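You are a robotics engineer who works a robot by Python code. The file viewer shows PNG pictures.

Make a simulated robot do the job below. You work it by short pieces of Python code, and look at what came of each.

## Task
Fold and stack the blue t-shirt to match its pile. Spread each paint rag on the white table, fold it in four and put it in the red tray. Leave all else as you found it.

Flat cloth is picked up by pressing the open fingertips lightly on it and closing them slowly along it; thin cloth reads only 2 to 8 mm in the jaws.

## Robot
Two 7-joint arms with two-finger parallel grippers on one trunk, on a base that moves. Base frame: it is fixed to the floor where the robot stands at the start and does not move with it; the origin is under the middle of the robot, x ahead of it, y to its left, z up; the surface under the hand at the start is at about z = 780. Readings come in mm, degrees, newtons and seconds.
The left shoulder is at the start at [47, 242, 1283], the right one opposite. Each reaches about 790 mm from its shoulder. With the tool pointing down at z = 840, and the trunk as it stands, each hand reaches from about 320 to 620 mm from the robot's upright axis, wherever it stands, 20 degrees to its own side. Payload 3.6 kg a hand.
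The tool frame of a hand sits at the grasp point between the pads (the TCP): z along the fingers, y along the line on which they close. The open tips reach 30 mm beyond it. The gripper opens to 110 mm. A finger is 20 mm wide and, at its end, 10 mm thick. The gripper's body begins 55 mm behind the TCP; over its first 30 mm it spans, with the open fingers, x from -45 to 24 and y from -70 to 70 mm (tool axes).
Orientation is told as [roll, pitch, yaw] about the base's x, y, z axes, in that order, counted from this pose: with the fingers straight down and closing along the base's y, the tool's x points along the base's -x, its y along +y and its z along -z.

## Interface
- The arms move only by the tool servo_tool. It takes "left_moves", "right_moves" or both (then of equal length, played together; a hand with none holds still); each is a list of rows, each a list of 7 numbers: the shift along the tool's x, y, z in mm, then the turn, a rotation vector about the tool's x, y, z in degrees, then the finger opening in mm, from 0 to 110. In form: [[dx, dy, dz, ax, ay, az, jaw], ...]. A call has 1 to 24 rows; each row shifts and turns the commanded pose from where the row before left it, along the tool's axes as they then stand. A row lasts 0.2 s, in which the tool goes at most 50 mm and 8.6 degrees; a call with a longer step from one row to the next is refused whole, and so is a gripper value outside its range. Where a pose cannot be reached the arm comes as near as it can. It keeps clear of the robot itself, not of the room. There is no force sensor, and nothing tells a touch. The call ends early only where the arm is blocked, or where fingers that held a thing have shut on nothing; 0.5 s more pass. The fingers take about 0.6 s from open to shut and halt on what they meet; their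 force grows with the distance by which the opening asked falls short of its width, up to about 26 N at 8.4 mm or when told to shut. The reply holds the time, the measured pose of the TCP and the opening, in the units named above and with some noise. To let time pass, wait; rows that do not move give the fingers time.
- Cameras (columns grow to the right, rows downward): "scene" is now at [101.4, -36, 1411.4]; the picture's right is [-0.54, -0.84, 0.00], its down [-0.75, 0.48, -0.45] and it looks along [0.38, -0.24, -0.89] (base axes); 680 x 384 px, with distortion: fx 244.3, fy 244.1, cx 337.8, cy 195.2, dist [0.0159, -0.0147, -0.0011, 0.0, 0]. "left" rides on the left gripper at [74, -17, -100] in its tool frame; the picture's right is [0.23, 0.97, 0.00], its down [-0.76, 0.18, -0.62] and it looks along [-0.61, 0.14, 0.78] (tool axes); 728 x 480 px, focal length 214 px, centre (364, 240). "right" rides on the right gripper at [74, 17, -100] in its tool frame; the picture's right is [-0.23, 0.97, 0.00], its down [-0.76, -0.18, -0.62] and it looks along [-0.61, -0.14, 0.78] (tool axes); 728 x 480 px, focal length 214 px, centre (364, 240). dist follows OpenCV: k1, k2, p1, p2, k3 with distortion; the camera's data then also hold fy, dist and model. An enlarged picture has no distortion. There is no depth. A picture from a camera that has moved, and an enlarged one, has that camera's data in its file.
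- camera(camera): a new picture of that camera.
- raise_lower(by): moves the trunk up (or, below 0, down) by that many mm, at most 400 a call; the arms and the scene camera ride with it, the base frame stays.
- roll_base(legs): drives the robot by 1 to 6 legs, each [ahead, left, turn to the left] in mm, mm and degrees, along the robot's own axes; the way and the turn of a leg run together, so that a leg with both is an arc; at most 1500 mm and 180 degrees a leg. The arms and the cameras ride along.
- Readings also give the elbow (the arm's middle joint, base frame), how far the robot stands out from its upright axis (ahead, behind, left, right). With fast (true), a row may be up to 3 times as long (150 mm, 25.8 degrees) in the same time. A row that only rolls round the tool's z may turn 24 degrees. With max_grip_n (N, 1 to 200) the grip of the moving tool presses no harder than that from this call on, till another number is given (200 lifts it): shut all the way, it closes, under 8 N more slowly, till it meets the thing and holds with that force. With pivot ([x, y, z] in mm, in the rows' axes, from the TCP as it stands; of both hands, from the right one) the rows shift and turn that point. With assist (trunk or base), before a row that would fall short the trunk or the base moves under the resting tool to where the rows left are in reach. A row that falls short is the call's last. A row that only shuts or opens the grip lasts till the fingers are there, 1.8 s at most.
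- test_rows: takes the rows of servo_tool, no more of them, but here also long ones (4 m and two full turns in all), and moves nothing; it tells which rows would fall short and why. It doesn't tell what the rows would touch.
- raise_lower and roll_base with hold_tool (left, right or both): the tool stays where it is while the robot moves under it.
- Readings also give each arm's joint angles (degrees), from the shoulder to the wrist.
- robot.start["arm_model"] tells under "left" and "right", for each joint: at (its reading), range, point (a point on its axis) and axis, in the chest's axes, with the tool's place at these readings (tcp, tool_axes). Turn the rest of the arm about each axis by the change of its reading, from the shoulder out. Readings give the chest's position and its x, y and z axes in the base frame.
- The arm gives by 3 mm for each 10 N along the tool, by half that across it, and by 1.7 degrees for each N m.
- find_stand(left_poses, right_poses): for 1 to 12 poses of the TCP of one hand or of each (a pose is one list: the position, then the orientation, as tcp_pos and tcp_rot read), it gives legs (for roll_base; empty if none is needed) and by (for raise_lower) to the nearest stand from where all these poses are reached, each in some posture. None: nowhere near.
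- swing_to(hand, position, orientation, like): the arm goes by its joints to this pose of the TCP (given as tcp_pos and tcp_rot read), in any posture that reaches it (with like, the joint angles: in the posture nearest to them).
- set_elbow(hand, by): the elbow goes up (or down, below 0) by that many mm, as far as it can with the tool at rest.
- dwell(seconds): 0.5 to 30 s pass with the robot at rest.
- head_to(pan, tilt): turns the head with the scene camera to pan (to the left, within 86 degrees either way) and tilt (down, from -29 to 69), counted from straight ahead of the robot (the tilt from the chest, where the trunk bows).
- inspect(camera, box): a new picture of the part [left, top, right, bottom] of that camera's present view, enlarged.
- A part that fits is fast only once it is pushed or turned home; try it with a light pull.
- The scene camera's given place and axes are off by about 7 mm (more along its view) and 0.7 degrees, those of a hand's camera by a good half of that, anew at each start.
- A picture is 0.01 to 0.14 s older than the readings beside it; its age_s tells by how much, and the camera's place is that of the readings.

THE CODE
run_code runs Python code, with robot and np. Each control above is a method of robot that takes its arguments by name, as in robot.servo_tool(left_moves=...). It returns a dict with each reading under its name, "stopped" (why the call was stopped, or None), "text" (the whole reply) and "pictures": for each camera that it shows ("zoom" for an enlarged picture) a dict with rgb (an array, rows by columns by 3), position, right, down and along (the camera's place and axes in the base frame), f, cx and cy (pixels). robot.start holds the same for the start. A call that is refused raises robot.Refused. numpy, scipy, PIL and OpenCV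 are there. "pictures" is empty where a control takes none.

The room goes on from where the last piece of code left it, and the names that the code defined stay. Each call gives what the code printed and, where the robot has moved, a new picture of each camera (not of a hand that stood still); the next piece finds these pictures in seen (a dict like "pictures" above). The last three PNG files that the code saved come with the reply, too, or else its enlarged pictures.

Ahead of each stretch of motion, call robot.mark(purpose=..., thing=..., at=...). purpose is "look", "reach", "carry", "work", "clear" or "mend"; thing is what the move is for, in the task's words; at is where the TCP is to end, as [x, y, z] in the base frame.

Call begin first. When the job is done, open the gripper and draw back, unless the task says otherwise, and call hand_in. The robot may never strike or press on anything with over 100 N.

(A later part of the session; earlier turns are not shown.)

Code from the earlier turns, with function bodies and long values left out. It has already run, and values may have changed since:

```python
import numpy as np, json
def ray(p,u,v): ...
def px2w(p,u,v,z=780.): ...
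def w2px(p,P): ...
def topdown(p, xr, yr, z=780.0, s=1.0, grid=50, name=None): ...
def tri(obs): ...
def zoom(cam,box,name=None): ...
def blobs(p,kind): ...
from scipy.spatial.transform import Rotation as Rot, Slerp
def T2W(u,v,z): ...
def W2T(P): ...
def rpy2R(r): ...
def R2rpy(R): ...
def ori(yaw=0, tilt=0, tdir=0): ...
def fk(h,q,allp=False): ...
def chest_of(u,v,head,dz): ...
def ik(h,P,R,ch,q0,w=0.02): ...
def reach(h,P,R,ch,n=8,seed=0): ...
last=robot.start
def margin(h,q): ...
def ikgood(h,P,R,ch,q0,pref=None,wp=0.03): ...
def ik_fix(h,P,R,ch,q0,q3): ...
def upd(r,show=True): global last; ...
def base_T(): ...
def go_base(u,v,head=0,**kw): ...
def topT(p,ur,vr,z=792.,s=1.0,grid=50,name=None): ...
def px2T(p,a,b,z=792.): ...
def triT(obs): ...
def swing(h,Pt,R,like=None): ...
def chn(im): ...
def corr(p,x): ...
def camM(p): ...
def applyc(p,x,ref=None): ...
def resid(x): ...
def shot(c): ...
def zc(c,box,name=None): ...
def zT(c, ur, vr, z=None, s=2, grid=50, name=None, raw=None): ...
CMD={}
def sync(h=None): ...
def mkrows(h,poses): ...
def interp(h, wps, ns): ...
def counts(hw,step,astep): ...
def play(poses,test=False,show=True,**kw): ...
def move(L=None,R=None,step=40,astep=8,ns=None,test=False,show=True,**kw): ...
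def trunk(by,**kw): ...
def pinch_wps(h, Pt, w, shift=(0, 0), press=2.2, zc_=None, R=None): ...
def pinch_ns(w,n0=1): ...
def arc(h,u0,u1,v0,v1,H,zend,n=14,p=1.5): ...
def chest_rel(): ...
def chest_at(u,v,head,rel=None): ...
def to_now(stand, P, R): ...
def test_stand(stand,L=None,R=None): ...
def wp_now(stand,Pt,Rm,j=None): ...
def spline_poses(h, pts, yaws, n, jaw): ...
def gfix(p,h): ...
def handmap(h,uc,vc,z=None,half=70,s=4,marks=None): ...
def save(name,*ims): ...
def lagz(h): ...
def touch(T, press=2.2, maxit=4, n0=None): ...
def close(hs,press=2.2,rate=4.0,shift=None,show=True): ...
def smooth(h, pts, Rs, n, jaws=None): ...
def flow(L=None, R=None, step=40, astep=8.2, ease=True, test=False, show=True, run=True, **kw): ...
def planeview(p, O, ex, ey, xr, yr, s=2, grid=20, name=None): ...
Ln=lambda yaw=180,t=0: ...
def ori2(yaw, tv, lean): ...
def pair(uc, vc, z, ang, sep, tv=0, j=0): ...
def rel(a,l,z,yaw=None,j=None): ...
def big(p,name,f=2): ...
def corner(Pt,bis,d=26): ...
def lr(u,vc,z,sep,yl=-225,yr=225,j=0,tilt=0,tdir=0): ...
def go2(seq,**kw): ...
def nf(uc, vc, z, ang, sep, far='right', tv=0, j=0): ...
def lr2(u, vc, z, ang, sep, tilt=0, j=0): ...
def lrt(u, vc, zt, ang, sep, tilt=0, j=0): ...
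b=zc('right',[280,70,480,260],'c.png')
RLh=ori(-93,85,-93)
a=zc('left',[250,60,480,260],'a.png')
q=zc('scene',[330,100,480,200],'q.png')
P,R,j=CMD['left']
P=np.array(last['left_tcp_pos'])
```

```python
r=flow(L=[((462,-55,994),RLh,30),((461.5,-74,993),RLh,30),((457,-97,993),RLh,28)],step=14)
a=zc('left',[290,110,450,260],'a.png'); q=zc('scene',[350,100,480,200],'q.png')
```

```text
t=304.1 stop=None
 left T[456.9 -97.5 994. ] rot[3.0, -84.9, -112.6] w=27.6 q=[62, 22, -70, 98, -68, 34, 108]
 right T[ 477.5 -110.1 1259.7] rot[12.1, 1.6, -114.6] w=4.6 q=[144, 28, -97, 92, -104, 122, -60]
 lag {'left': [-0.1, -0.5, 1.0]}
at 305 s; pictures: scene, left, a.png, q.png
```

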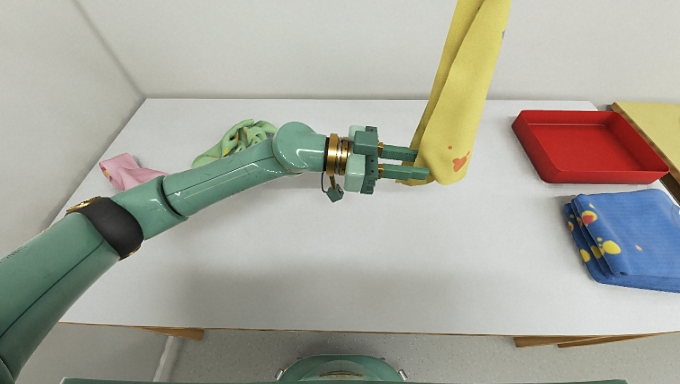

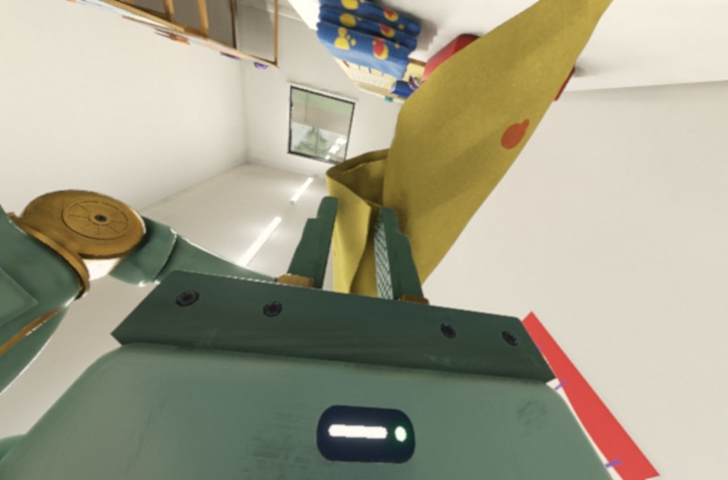

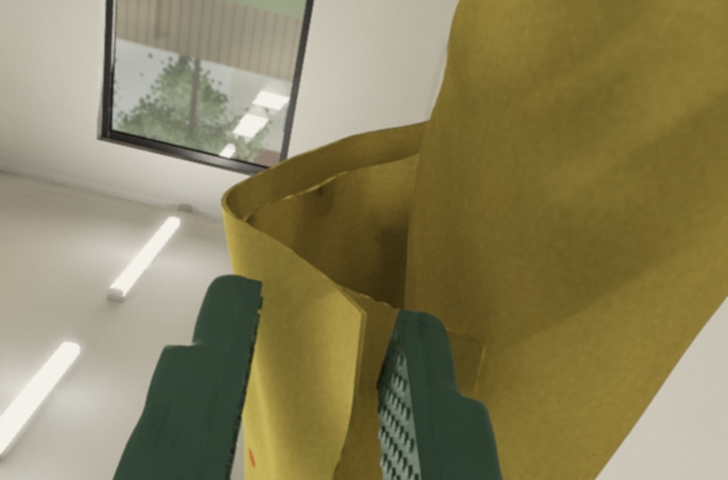

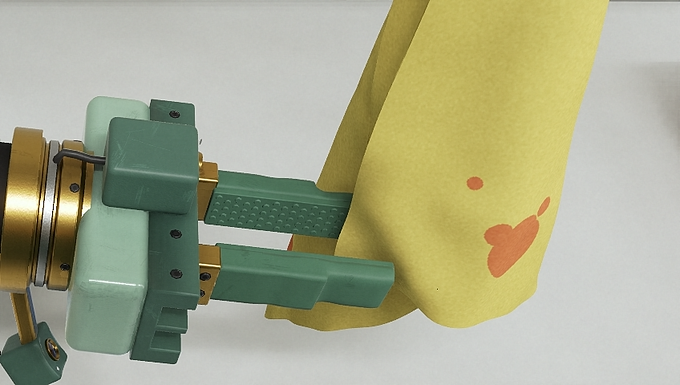

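```python
P0=np.array(a['position']); 
for (x,y) in [(361,306),(358,380),(350,440)]:
    X=px2w(a,x,y,1100.); d=(X-P0)/np.linalg.norm(X-P0)
    out=[]
    for t in range(125,170,5):
        Pt=P0+d*t; out.append((W2T(Pt).round(0).tolist(),np.round(w2px(q,Pt),0).tolist()))
    print((x,y)); [print('   ',o) for o in out]
```

```text
(361, 306)
    ([460.0, -109.0, 976.0], [323.0, 267.0])
    ([460.0, -114.0, 978.0], [334.0, 263.0])
    ([461.0, -118.0, 980.0], [345.0, 260.0])
    ([461.0, -123.0, 982.0], [357.0, 256.0])
    ([462.0, -127.0, 984.0], [368.0, 253.0])
    ([462.0, -132.0, 986.0], [380.0, 249.0])
    ([463.0, -137.0, 987.0], [391.0, 245.0])
    ([463.0, -141.0, 989.0], [403.0, 242.0])
    ([463.0, -146.0, 991.0], [415.0, 238.0])
(358, 380)
    ([462.0, -103.0, 988.0], [315.0, 245.0])
    ([463.0, -107.0, 990.0], [326.0, 241.0])
    ([463.0, -112.0, 992.0], [337.0, 236.0])
    ([464.0, -116.0, 995.0], [348.0, 231.0])
    ([464.0, -121.0, 997.0], [360.0, 227.0])
    ([465.0, -125.0, 1000.0], [371.0, 222.0])
    ([465.0, -129.0, 1002.0], [383.0, 217.0])
    ([466.0, -134.0, 1004.0], [394.0, 213.0])
    ([466.0, -138.0, 1007.0], [406.0, 208.0])
(350, 440)
    ([463.0, -97.0, 997.0], [306.0, 229.0])
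    ([464.0, -101.0, 1000.0], [317.0, 224.0])
    ([464.0, -106.0, 1003.0], [328.0, 218.0])
    ([465.0, -110.0, 1005.0], [339.0, 213.0])
    ([465.0, -114.0, 1008.0], [350.0, 207.0])
    ([466.0, -118.0, 1011.0], [361.0, 202.0])
    ([466.0, -122.0, 1014.0], [373.0, 196.0])
    ([467.0, -126.0, 1016.0], [384.0, 190.0])
    ([467.0, -130.0, 1019.0], [396.0, 185.0])
at 305 s; pictures: none, as the robot has not moved
```

```python
r=move(L=[((455,-99,992),RLh,20),((453,-106,992),RLh,14),((453,-107,992),RLh,0),((453,-107,992.3),RLh,0)],ns=[2,2,2,2])
a=zc('left',[290,110,450,260],'a.png'); q=zc('scene',[350,100,480,200],'q.png')
```

```text
t=307.0 stop=None
 left T[ 453.3 -108.   992.2] rot[-0.3, -85.0, -109.3] w=1.9 q=[62, 21, -71, 98, -69, 33, 109]
 right T[ 477.6 -110.3 1259.6] rot[12.1, 1.6, -114.6] w=4.6 q=[144, 28, -97, 92, -104, 122, -60]
 lag {'left': [0.3, -1.0, -0.1]}
at 307 s; pictures: scene, left, a.png, q.png
```

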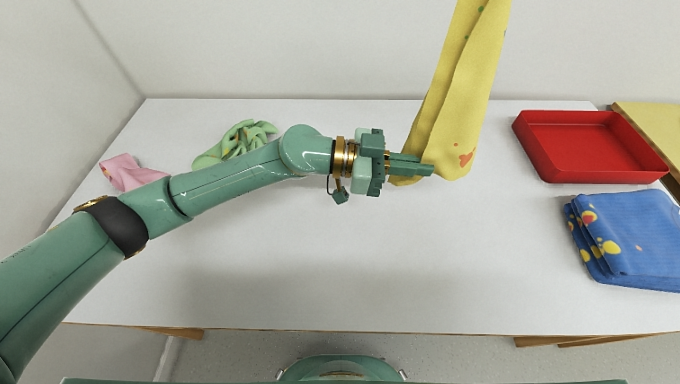

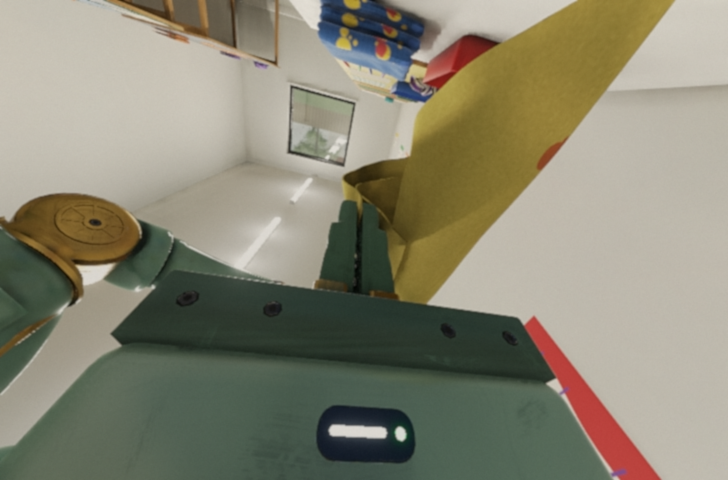

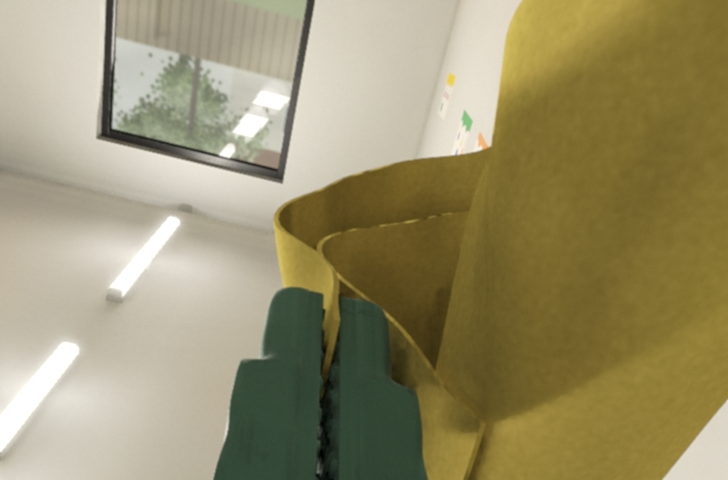

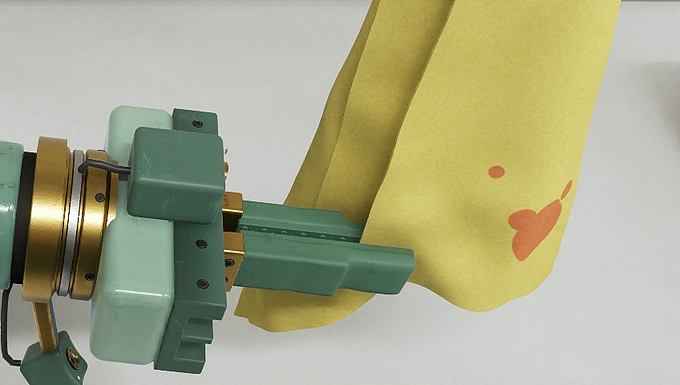

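```python
def tipw(tip,Rm,j=0): return (tuple(np.array(tip,float)-30*W2T(Rm[:,2])),Rm,j)
Lw=[tipw((440,-5,1020),ori(-92,60,-92)),tipw((395,95,1078),ori(-91,30,-91)),tipw((325,138,1128),ori(-90))]
Rw=[tipw((462,-110,1226),ori(215,8)),tipw((402,-105,1190),ori(165,3)),tipw((325,-100,1125),ori(115))]
robot.mark(purpose='work',thing='yellow paint rag',at=[float(x) for x in T2W(325,138,1158)])
r=flow(L=Lw,R=Rw,test=True,step=32)
```

```text
every row is in reach
t=311.5 stop=None
 left T[ 325.4  137.9 1158.1] rot[0.2, 0.0, -106.6] w=1.9 q=[138, 38, -90, 127, -87, 111, 142]
 right T[ 324.9 -100.4 1154.6] rot[0.3, 0.2, 98.5] w=4.6 q=[120, 33, -71, 126, -104, 129, 119]
 lag {'left': [0.4, -0.1, 0.1], 'right': [-0.1, -0.4, -0.4]}
at 312 s; pictures: scene, right, left
```

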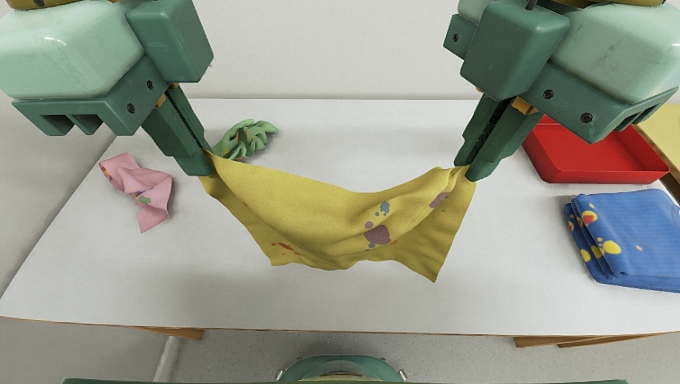

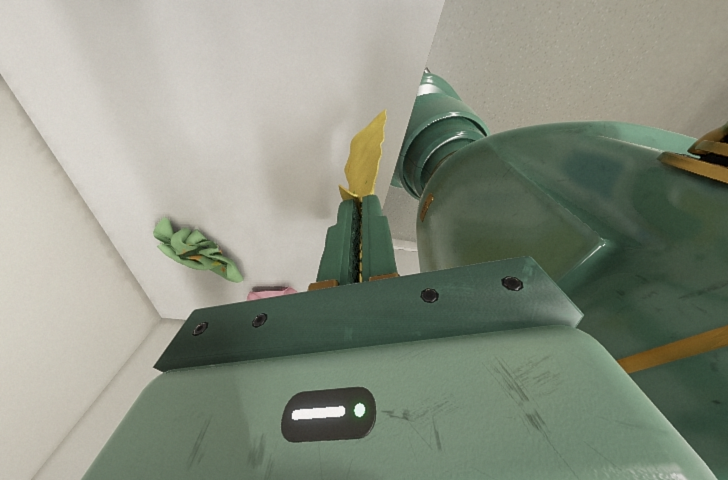

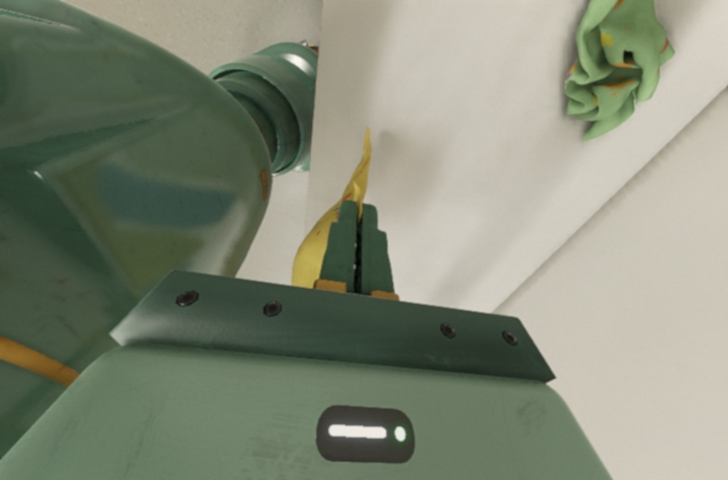

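```python
q=zc('scene',[160,120,520,320],'q.png'); big(q,'q.png',2)
im=planeview(q,(325,0,0),(0,-1,0),(0,0,1),(-200,200),(800,1200),2,20,'p.png')
```

```text
at 314 s; pictures: q.png, p.png
```

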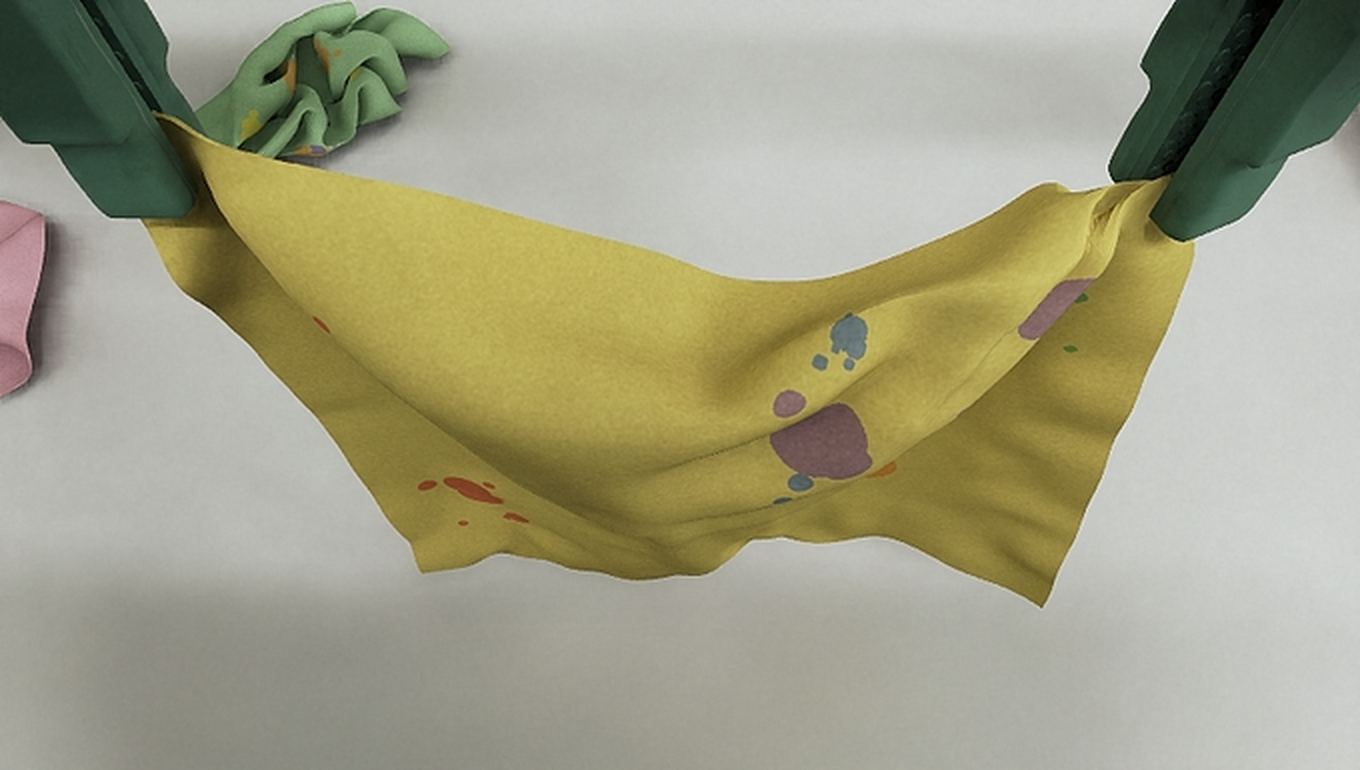

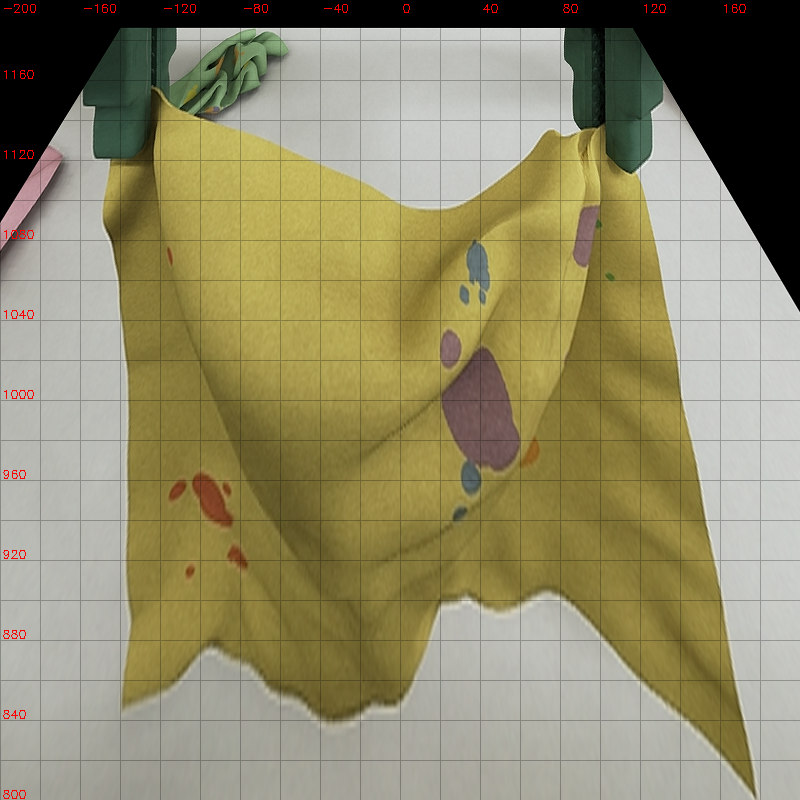

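```python
r=flow(L=[tipw((325,153,1120),ori(-90))],R=[tipw((325,-115,1125),ori(115))],step=8)
q=zc('scene',[130,120,550,340],'q.png'); big(q,'q.png',2)
```

```text
t=315.1 stop=None
 left T[ 324.8  153.4 1150. ] rot[0.2, -0.1, -106.6] w=1.9 q=[138, 42, -91, 129, -88, 111, 141]
 right T[ 324.2 -115.  1155.1] rot[0.3, 0.2, 98.7] w=4.6 q=[120, 36, -70, 128, -103, 130, 117]
 lag {'left': [-0.2, 0.4, 0.0], 'right': [-0.8, 0.0, 0.1]}
at 316 s; pictures: scene, right, left, q.png
```

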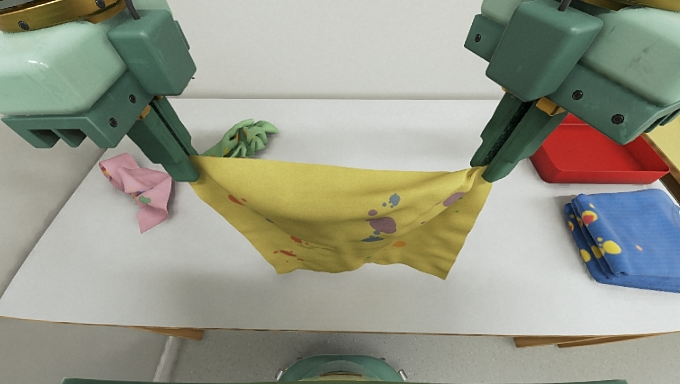

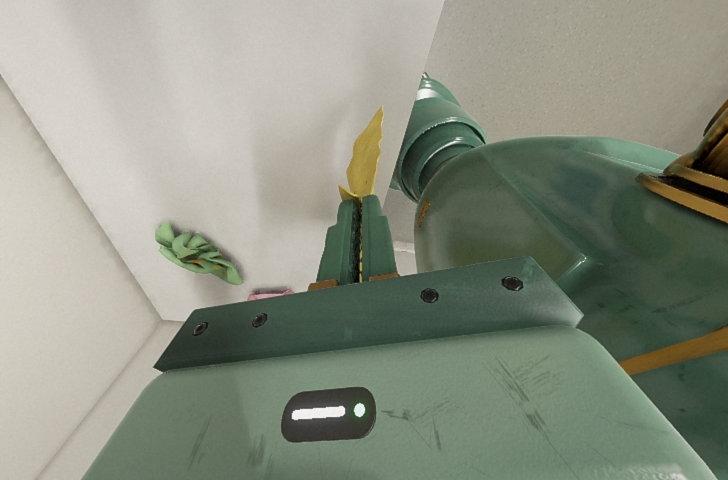

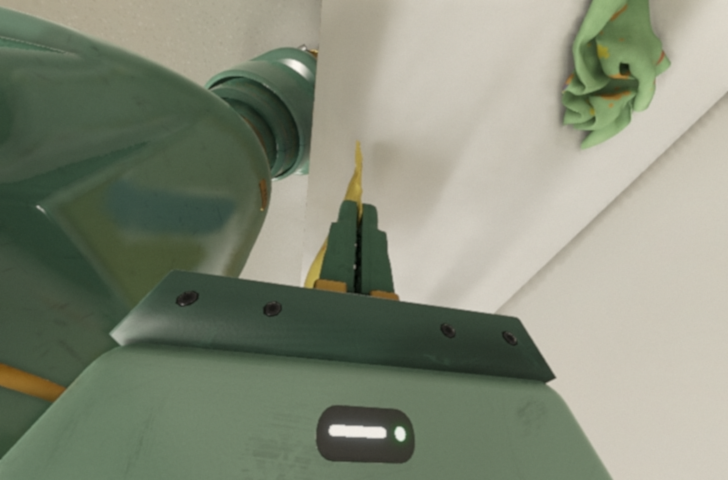

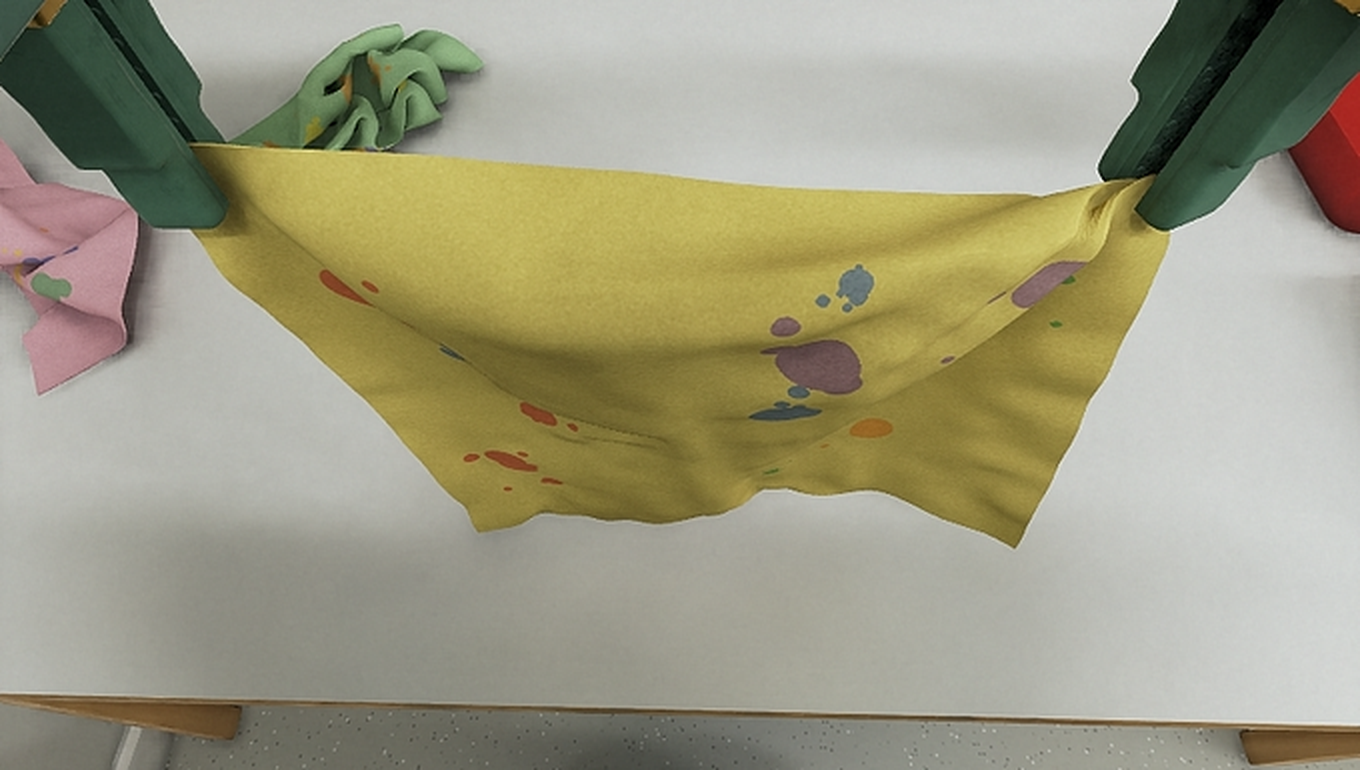

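```python
vc=15; sp=271
robot.mark(purpose='work',thing='yellow paint rag',at=[float(x) for x in T2W(625,vc+sp/2,821)])
def st(u,zt,yr): return [tipw((u,vc+sp/2,zt-3),ori(-90)),tipw((u-2,vc-sp/2,zt-3),ori(yr))]
r=go2([st(330,1092,116),st(480,945,122),st(598,826,130),st(626,794,133)],test=True,step=36)
q=zT('scene',(260,720),(-220,240),s=2,name='m.png',raw='q.png')
```

```text
every row is in reach
t=319.4 stop=None
 left T[625.9 150.2 821.2] rot[0.0, -0.1, -106.5] w=1.9 q=[93, 12, -110, 51, -105, 81, 105]
 right T[ 622.4 -121.2  820.3] rot[0.2, 0.1, 116.2] w=4.6 q=[86, 15, -96, 55, -122, 90, 63]
 lag {'left': [-0.1, -0.3, 0.2], 'right': [-1.6, -0.7, -0.7]}
at 320 s; pictures: scene, right, left, q.png, m.png
```

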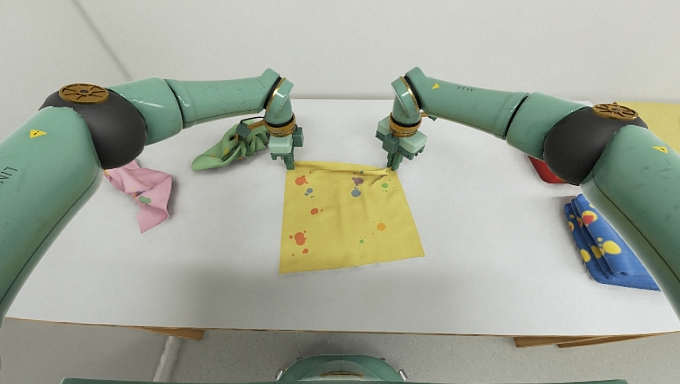

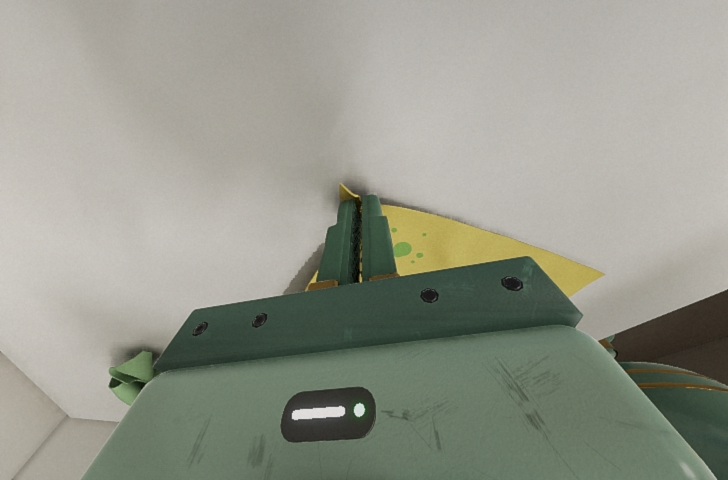

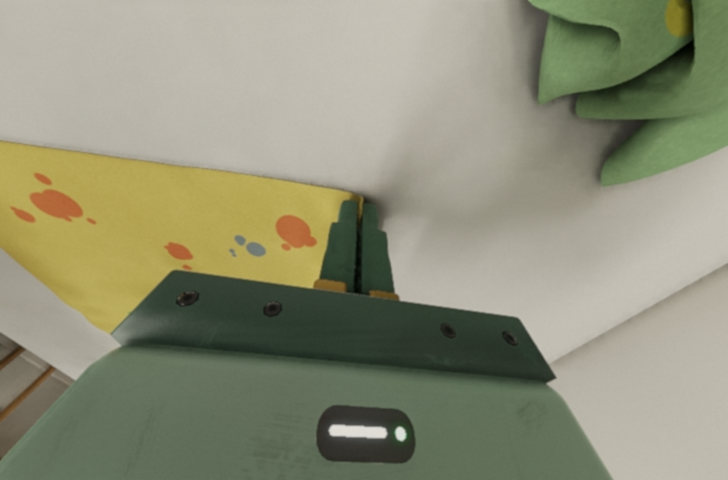

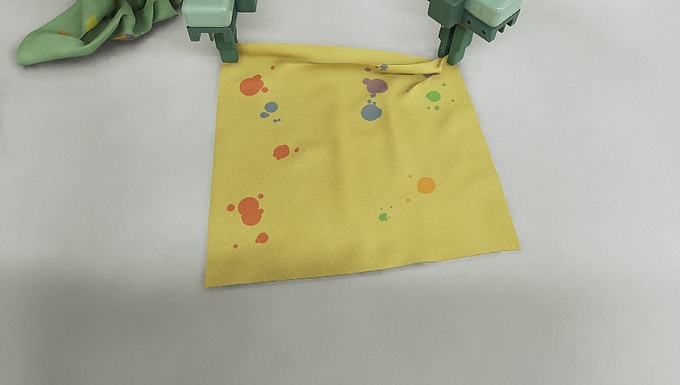

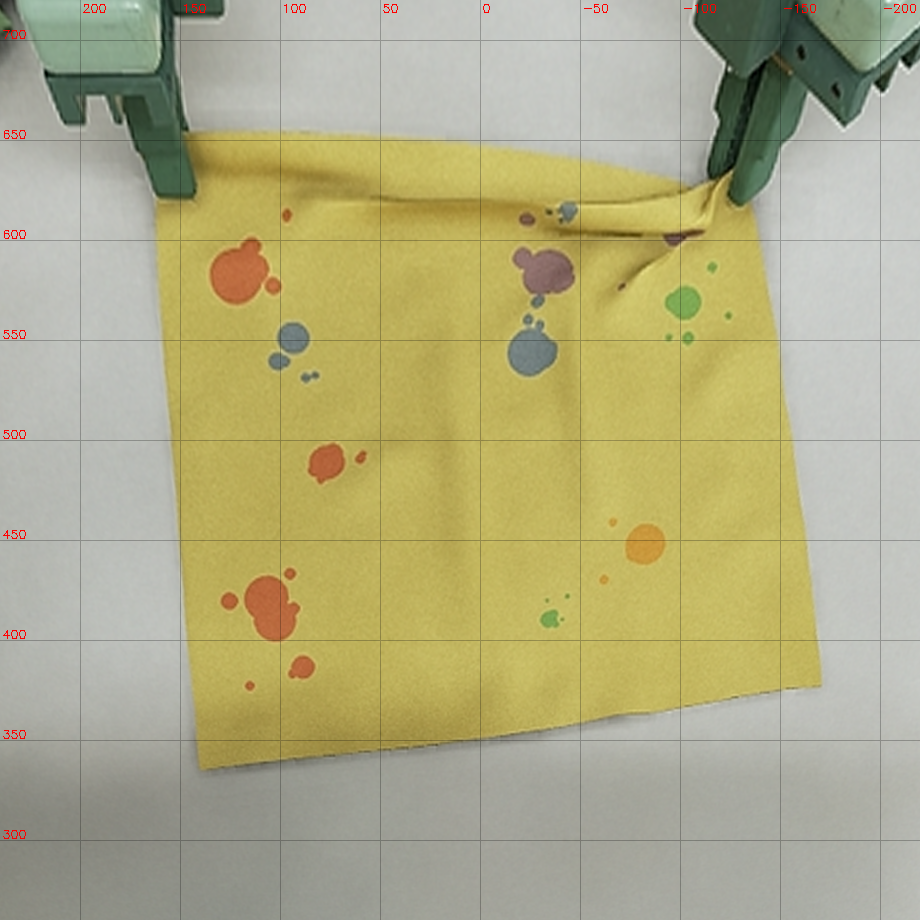

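```python
b=zc('right',[290,150,450,260],'b.png'); q=zc('scene',[340,140,420,190],'q.png')
```

```text
at 320 s; pictures: b.png, q.png
```

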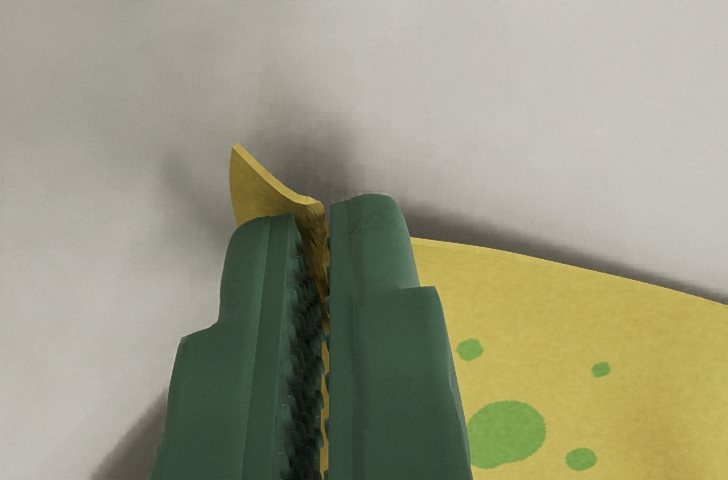

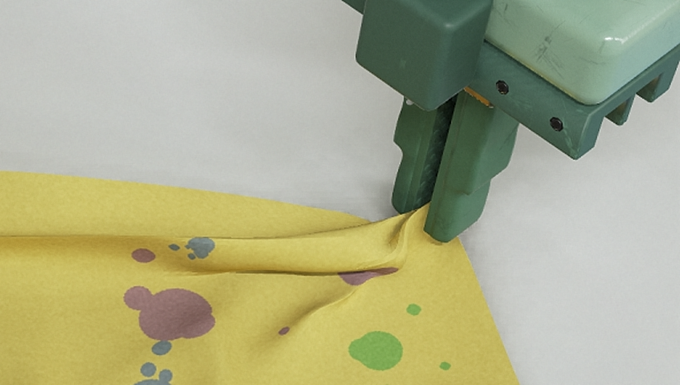

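```python
robot.mark(purpose='clear',thing='yellow paint rag',at=[float(x) for x in T2W(625,-100,865)])
r=move(L=[((628,151,819),None,0),((636,152,818),None,16),((652,153,818),None,28),((655,156,835),None,30),((610,190,880),None,30)],
       R=[((626,-122,814),ori(126),0),((632,-120,812),ori(120),18),((648,-114,811.5),ori(112),50),((650,-114,830),None,52),((640,-125,875),None,40)],ns=[1,2,4,1,2])
q=zT('scene',(280,740),(-220,240),s=2,name='m.png',raw='q.png')
```

```text
t=322.9 stop=None
 left T[610.2 189.7 880. ] rot[-0.1, -0.3, -106.6] w=31.2 q=[101, 23, -111, 67, -105, 85, 107]
 right T[ 639.4 -125.5  874.7] rot[0.1, -0.2, 95.4] w=39.7 q=[91, 15, -94, 54, -122, 96, 78]
 lag {'left': [0.2, -0.3, 0.0], 'right': [-0.6, -0.5, -0.3]}
at 323 s; pictures: scene, right, left, q.png, m.png
```

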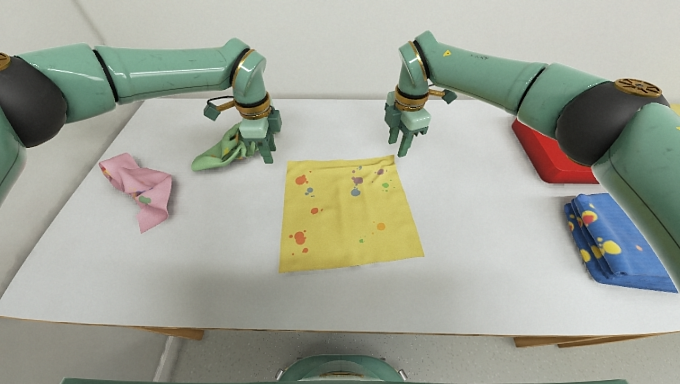

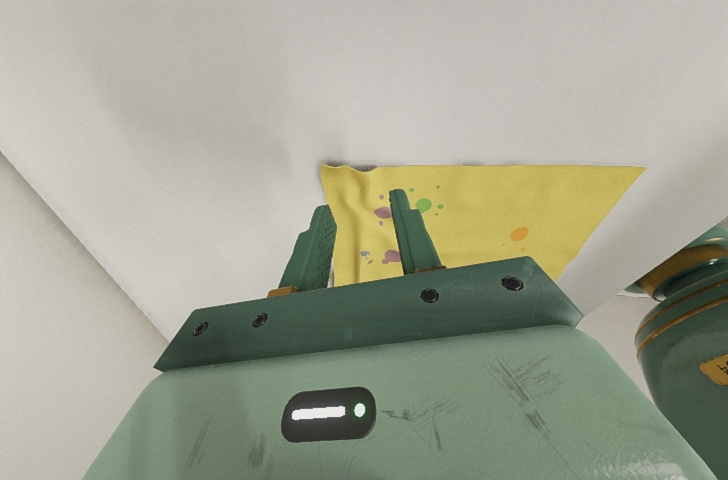

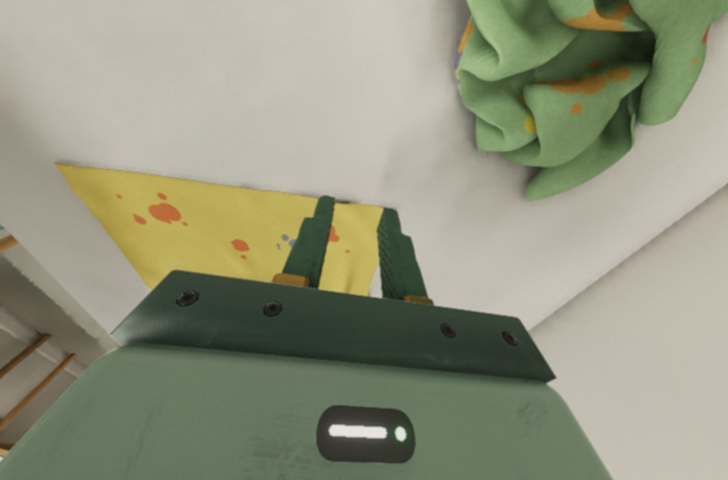

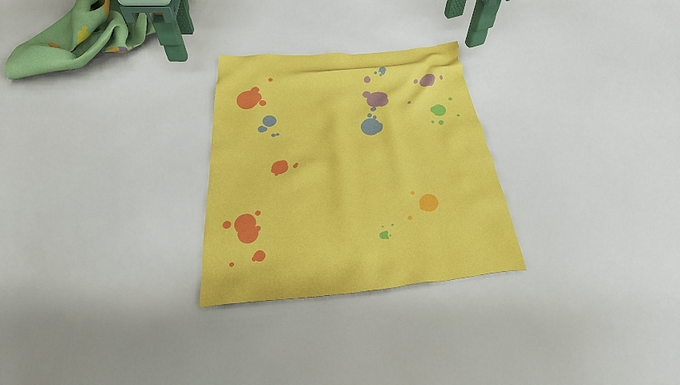

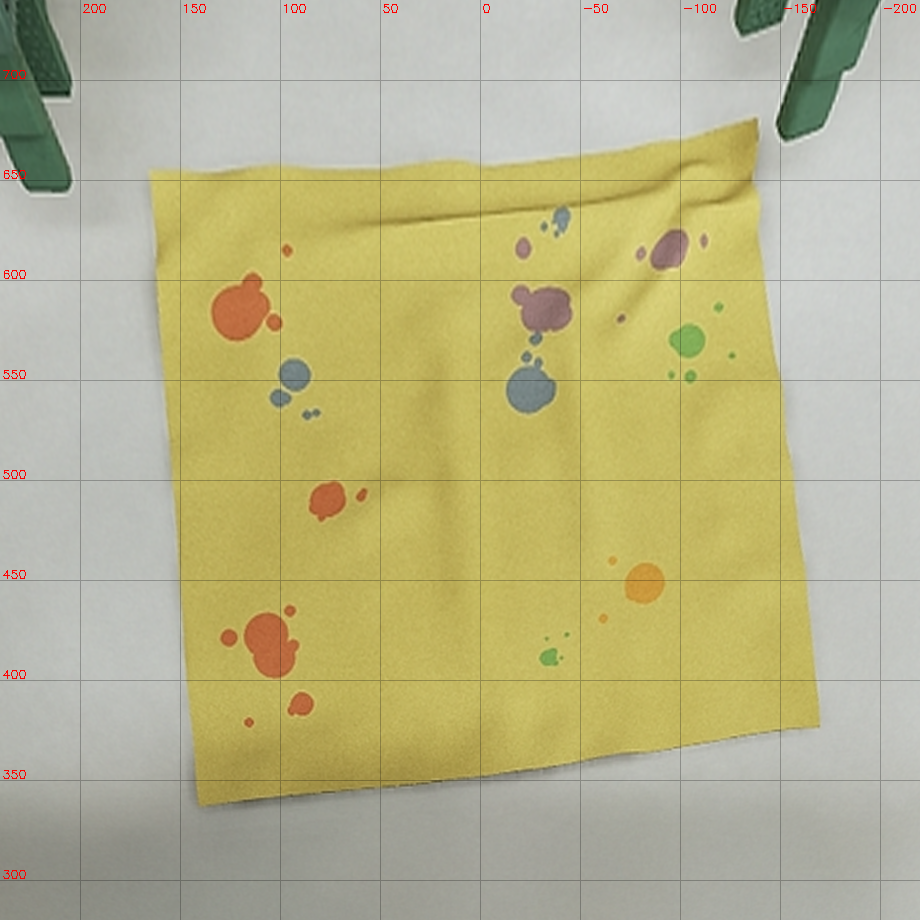

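```python
stand=(18,25,12)
ang=5.1; uc,vc,sep=507.8,-9.7,279
g=nf(uc,vc,811,ang,sep,j=56)
seq=[nf(uc,vc,870,ang,sep),g,nf(478,0,962,2,sep),nf(478,75,890,0,sep),nf(478,145,820,0,sep)]
test_stand(stand,L=[(w[0][0],w[0][1]) for w in seq],R=[(w[1][0],w[1][1]) for w in seq])
print(g[0][0],g[1][0]); print(last['stands out'])
```

```text
every row is in reach
(np.float64(368.8522713751977), np.float64(-22.10075441286859), np.float64(813.8)) (np.float64(646.7477286248023), np.float64(2.7007544128685925), np.float64(811.0))
[690.0, 310.0, 420.0, 370.0]
at 323 s; pictures: scene
```

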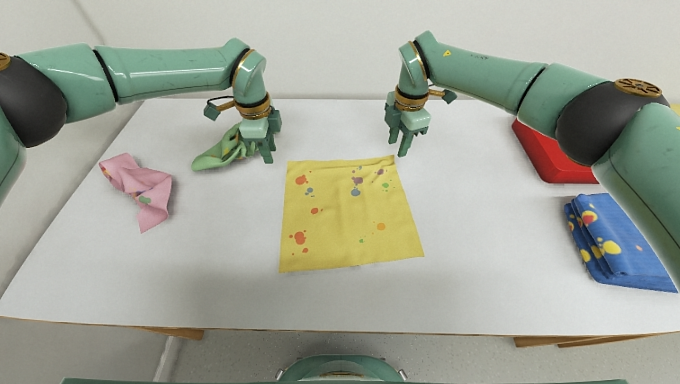

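```python
robot.mark(purpose='reach',thing='yellow paint rag',at=[float(x) for x in T2W(*g[1][0])])
pre=nf(uc,vc,868,ang,sep,j=56)
r=flow(L=[wp_now(stand,*pre[0])],R=[wp_now(stand,*pre[1])],test=True,show=False)
go_base(*stand); sync()
mL=handmap('left',369,-22,marks=[g[0][0][:2]]); mR=handmap('right',647,3,marks=[g[1][0][:2]]); save('h.png',mL,mR)
q=zT('scene',(280,740),(-220,240),s=2,name='m.png')
```

```text
every row is in reach
t=327.6 stop=None
 left T[368.7 -24.2 872.2] rot[0.1, 0.0, 168.7] w=55.3 q=[104, -13, -111, 94, -110, 80, 77]
 right T[6.461e+02 7.000e-01 8.675e+02] rot[0.2, -0.1, 168.4] w=56.6 q=[94, 20, -100, 62, -116, 92, 22]
base [21.1 23.9 11.8] [710.0, 320.0, 300.0, 400.0]
at 328 s; pictures: scene, right, left, h.png, m.png
```

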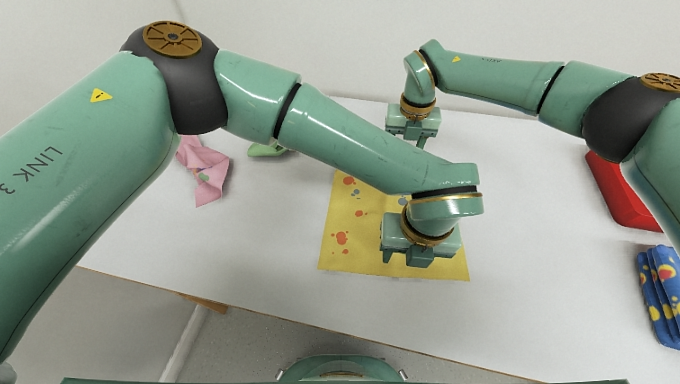

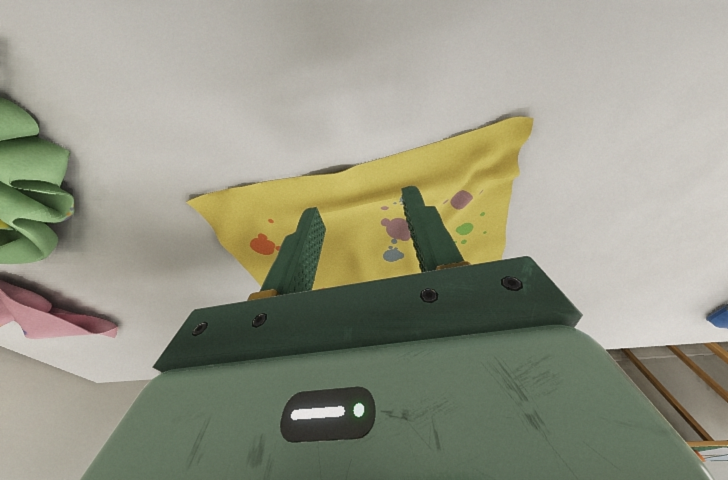

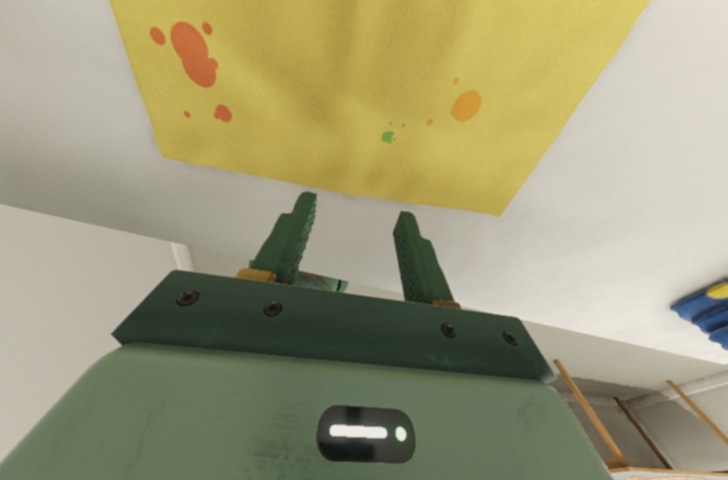

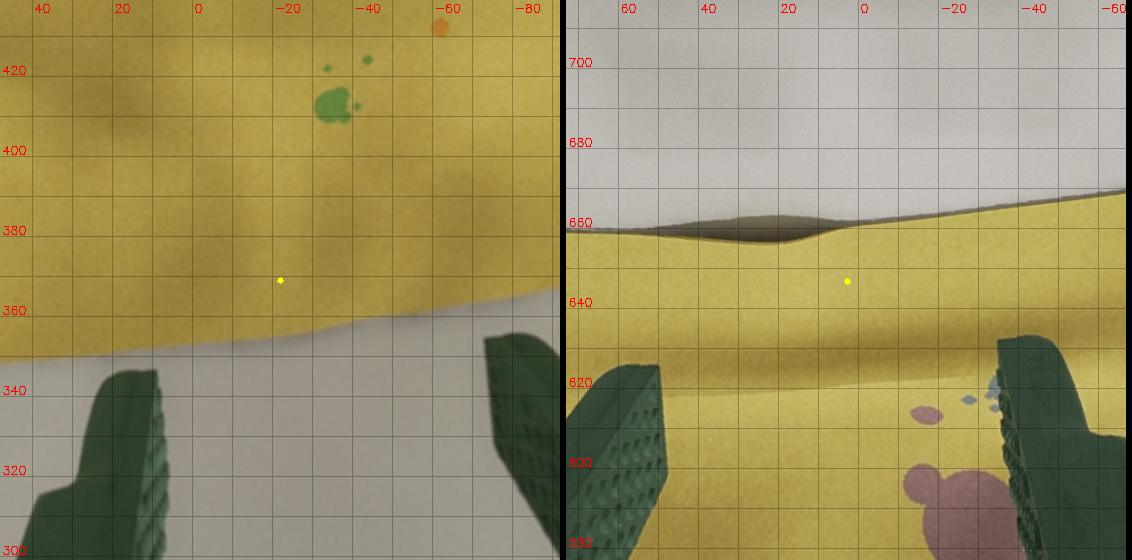

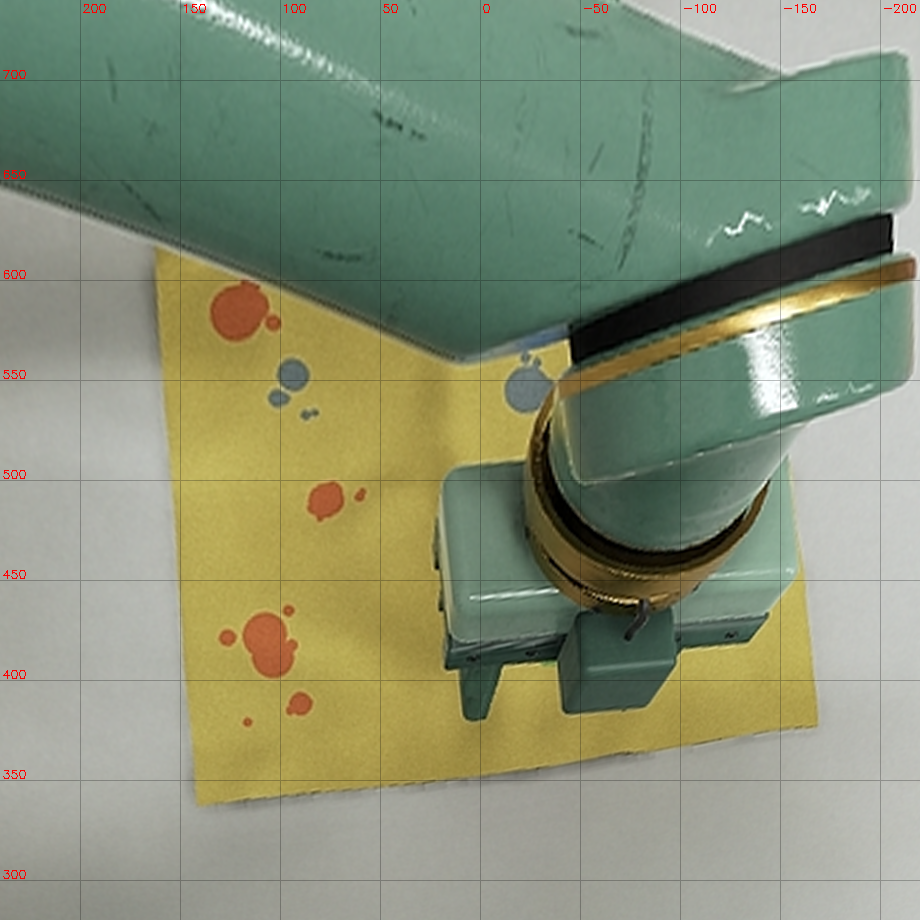

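```python
a=gfix(shot('left'),'left'); b=gfix(shot('right'),'right')
NL=px2T(a,162,156,784);NR=px2T(a,498,215,784);FL=px2T(b,187,200,784);FR=px2T(b,532,118,786)
print(NL,NR,FL,FR,(NL+NR)/2,(FL+FR)/2)
def tiltY(Rm,deg): return Rm@Rot.from_euler('x',deg,degrees=True).as_matrix()
for s in (0.6,-0.6):
    Rr=tiltY(g[1][1],s); print(s,'+y finger z rel',(Rr@np.array([0,28,30]))[2]-(Rr@np.array([0,-28,30]))[2])
```

```text
[339.9 138.  784. ] [ 379.7 -168.4  784. ] [654.1 168.8 784. ] [ 675.6 -136.1  786. ] [359.8 -15.2 784. ] [664.85  16.35 785.  ]
0.6 +y finger z rel -0.5864199105097647
-0.6 +y finger z rel 0.5864199105097647
at 328 s; pictures: none, as the robot has not moved
```

```python
Ra=ori(185.6)
z=touch({'left':(369,-23,813.8,Ra,56),'right':(647,4.5,811,tiltY(Ra,-0.4),56)},press=3.2)
r=close(['left','right'],press=3.2)
a=zc('left',[270,120,470,270]); b=zc('right',[260,120,460,270]); save('h.png',a['rgb'],b['rgb'])
```

```text
z {'left': 813.4, 'right': 810.6} lag {'left': np.float64(3.2), 'right': np.float64(3.2)}
t=335.3 stop=None
 left T[368.6 -22.6 813.5] rot[0.0, -0.1, 168.9] w=2.5 q=[97, -15, -117, 90, -114, 75, 78]
 right T[647.3   5.5 810.6] rot[0.2, 0.3, 169.2] w=3.4 q=[87, 16, -100, 55, -117, 86, 21]
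 lag {'left': [-0.4, 0.4, 2.4], 'right': [0.3, 1.0, 2.3]}
at 335 s; pictures: scene, right, left, h.png
```

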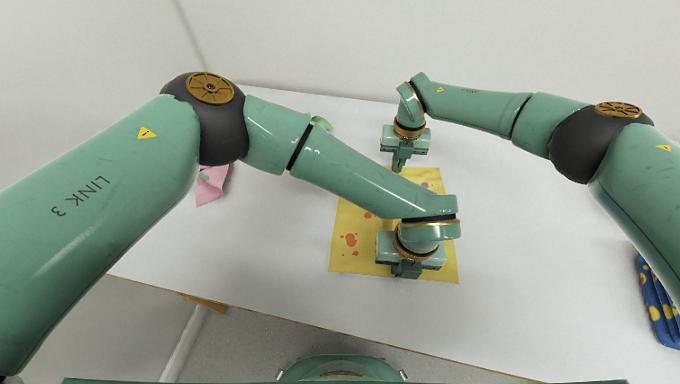

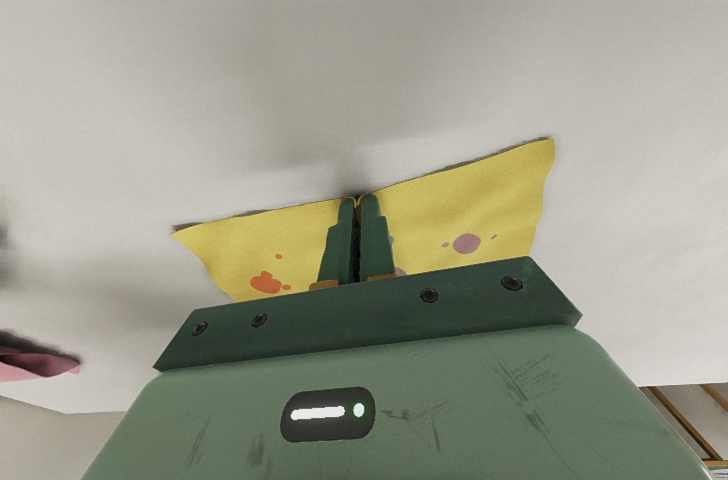

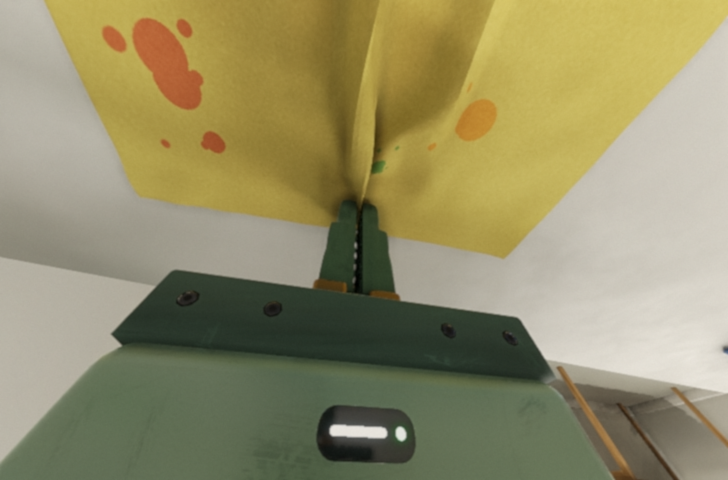

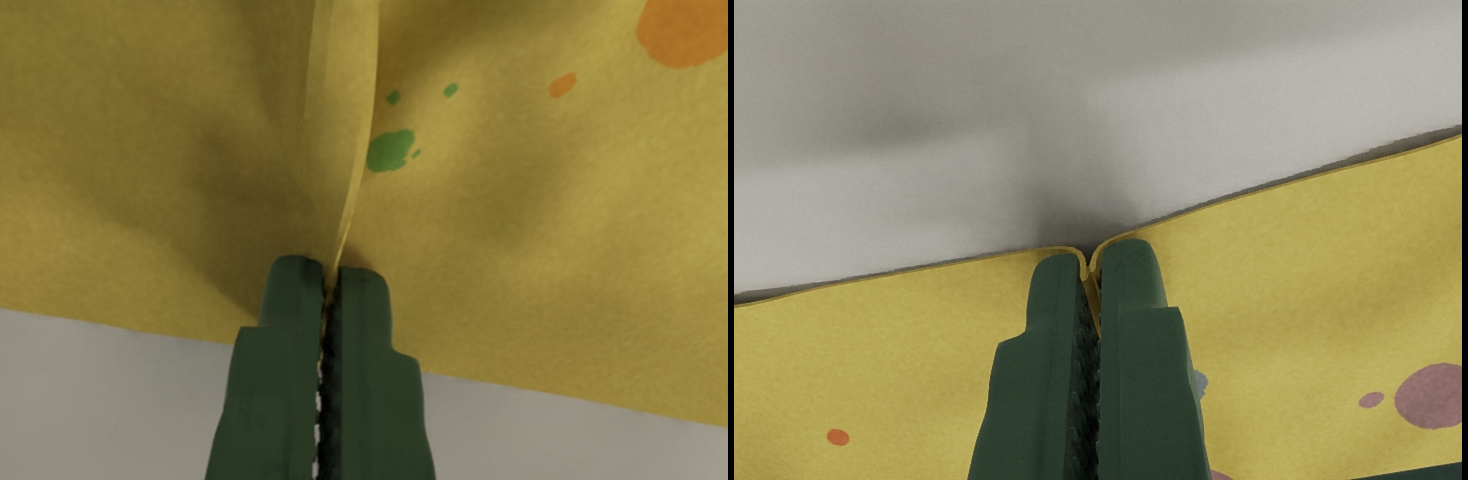

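```python
a=gfix(shot('left'),'left'); b=gfix(shot('right'),'right')
NL=px2T(a,140,195,784);NR=px2T(a,503,258,784);FL=px2T(b,168,236,785);FR=px2T(b,553,139,786)
pl=W2T(last['left_tcp_pos']); pr=W2T(last['right_tcp_pos'])
print([round(float(np.linalg.norm((x-p)[:2])),1) for x,p in ((NL,pl),(NR,pl),(FL,pr),(FR,pr))])
robot.mark(purpose='work',thing='yellow paint rag',at=[float(x) for x in T2W(617,145,820)])
sep=282
r=go2([nf(506,-9,850,5.5,280),nf(492,-3,925,3,sep),nf(478,0,962,0,sep)],step=30)
```

```text
[139.0, 123.0, 145.8, 117.9]
t=337.2 stop=None
 left T[337.2   1.  964.9] rot[0.1, 0.1, 163.6] w=2.5 q=[115, -6, -102, 108, -105, 86, 74]
 right T[6.191e+02 4.000e-01 9.625e+02] rot[0.1, 0.1, 163.7] w=3.4 q=[104, 25, -100, 76, -116, 101, 30]
 lag {'left': [0.2, 1.0, 0.1], 'right': [0.1, 0.4, 0.5]}
at 337 s; pictures: scene, right, left
```

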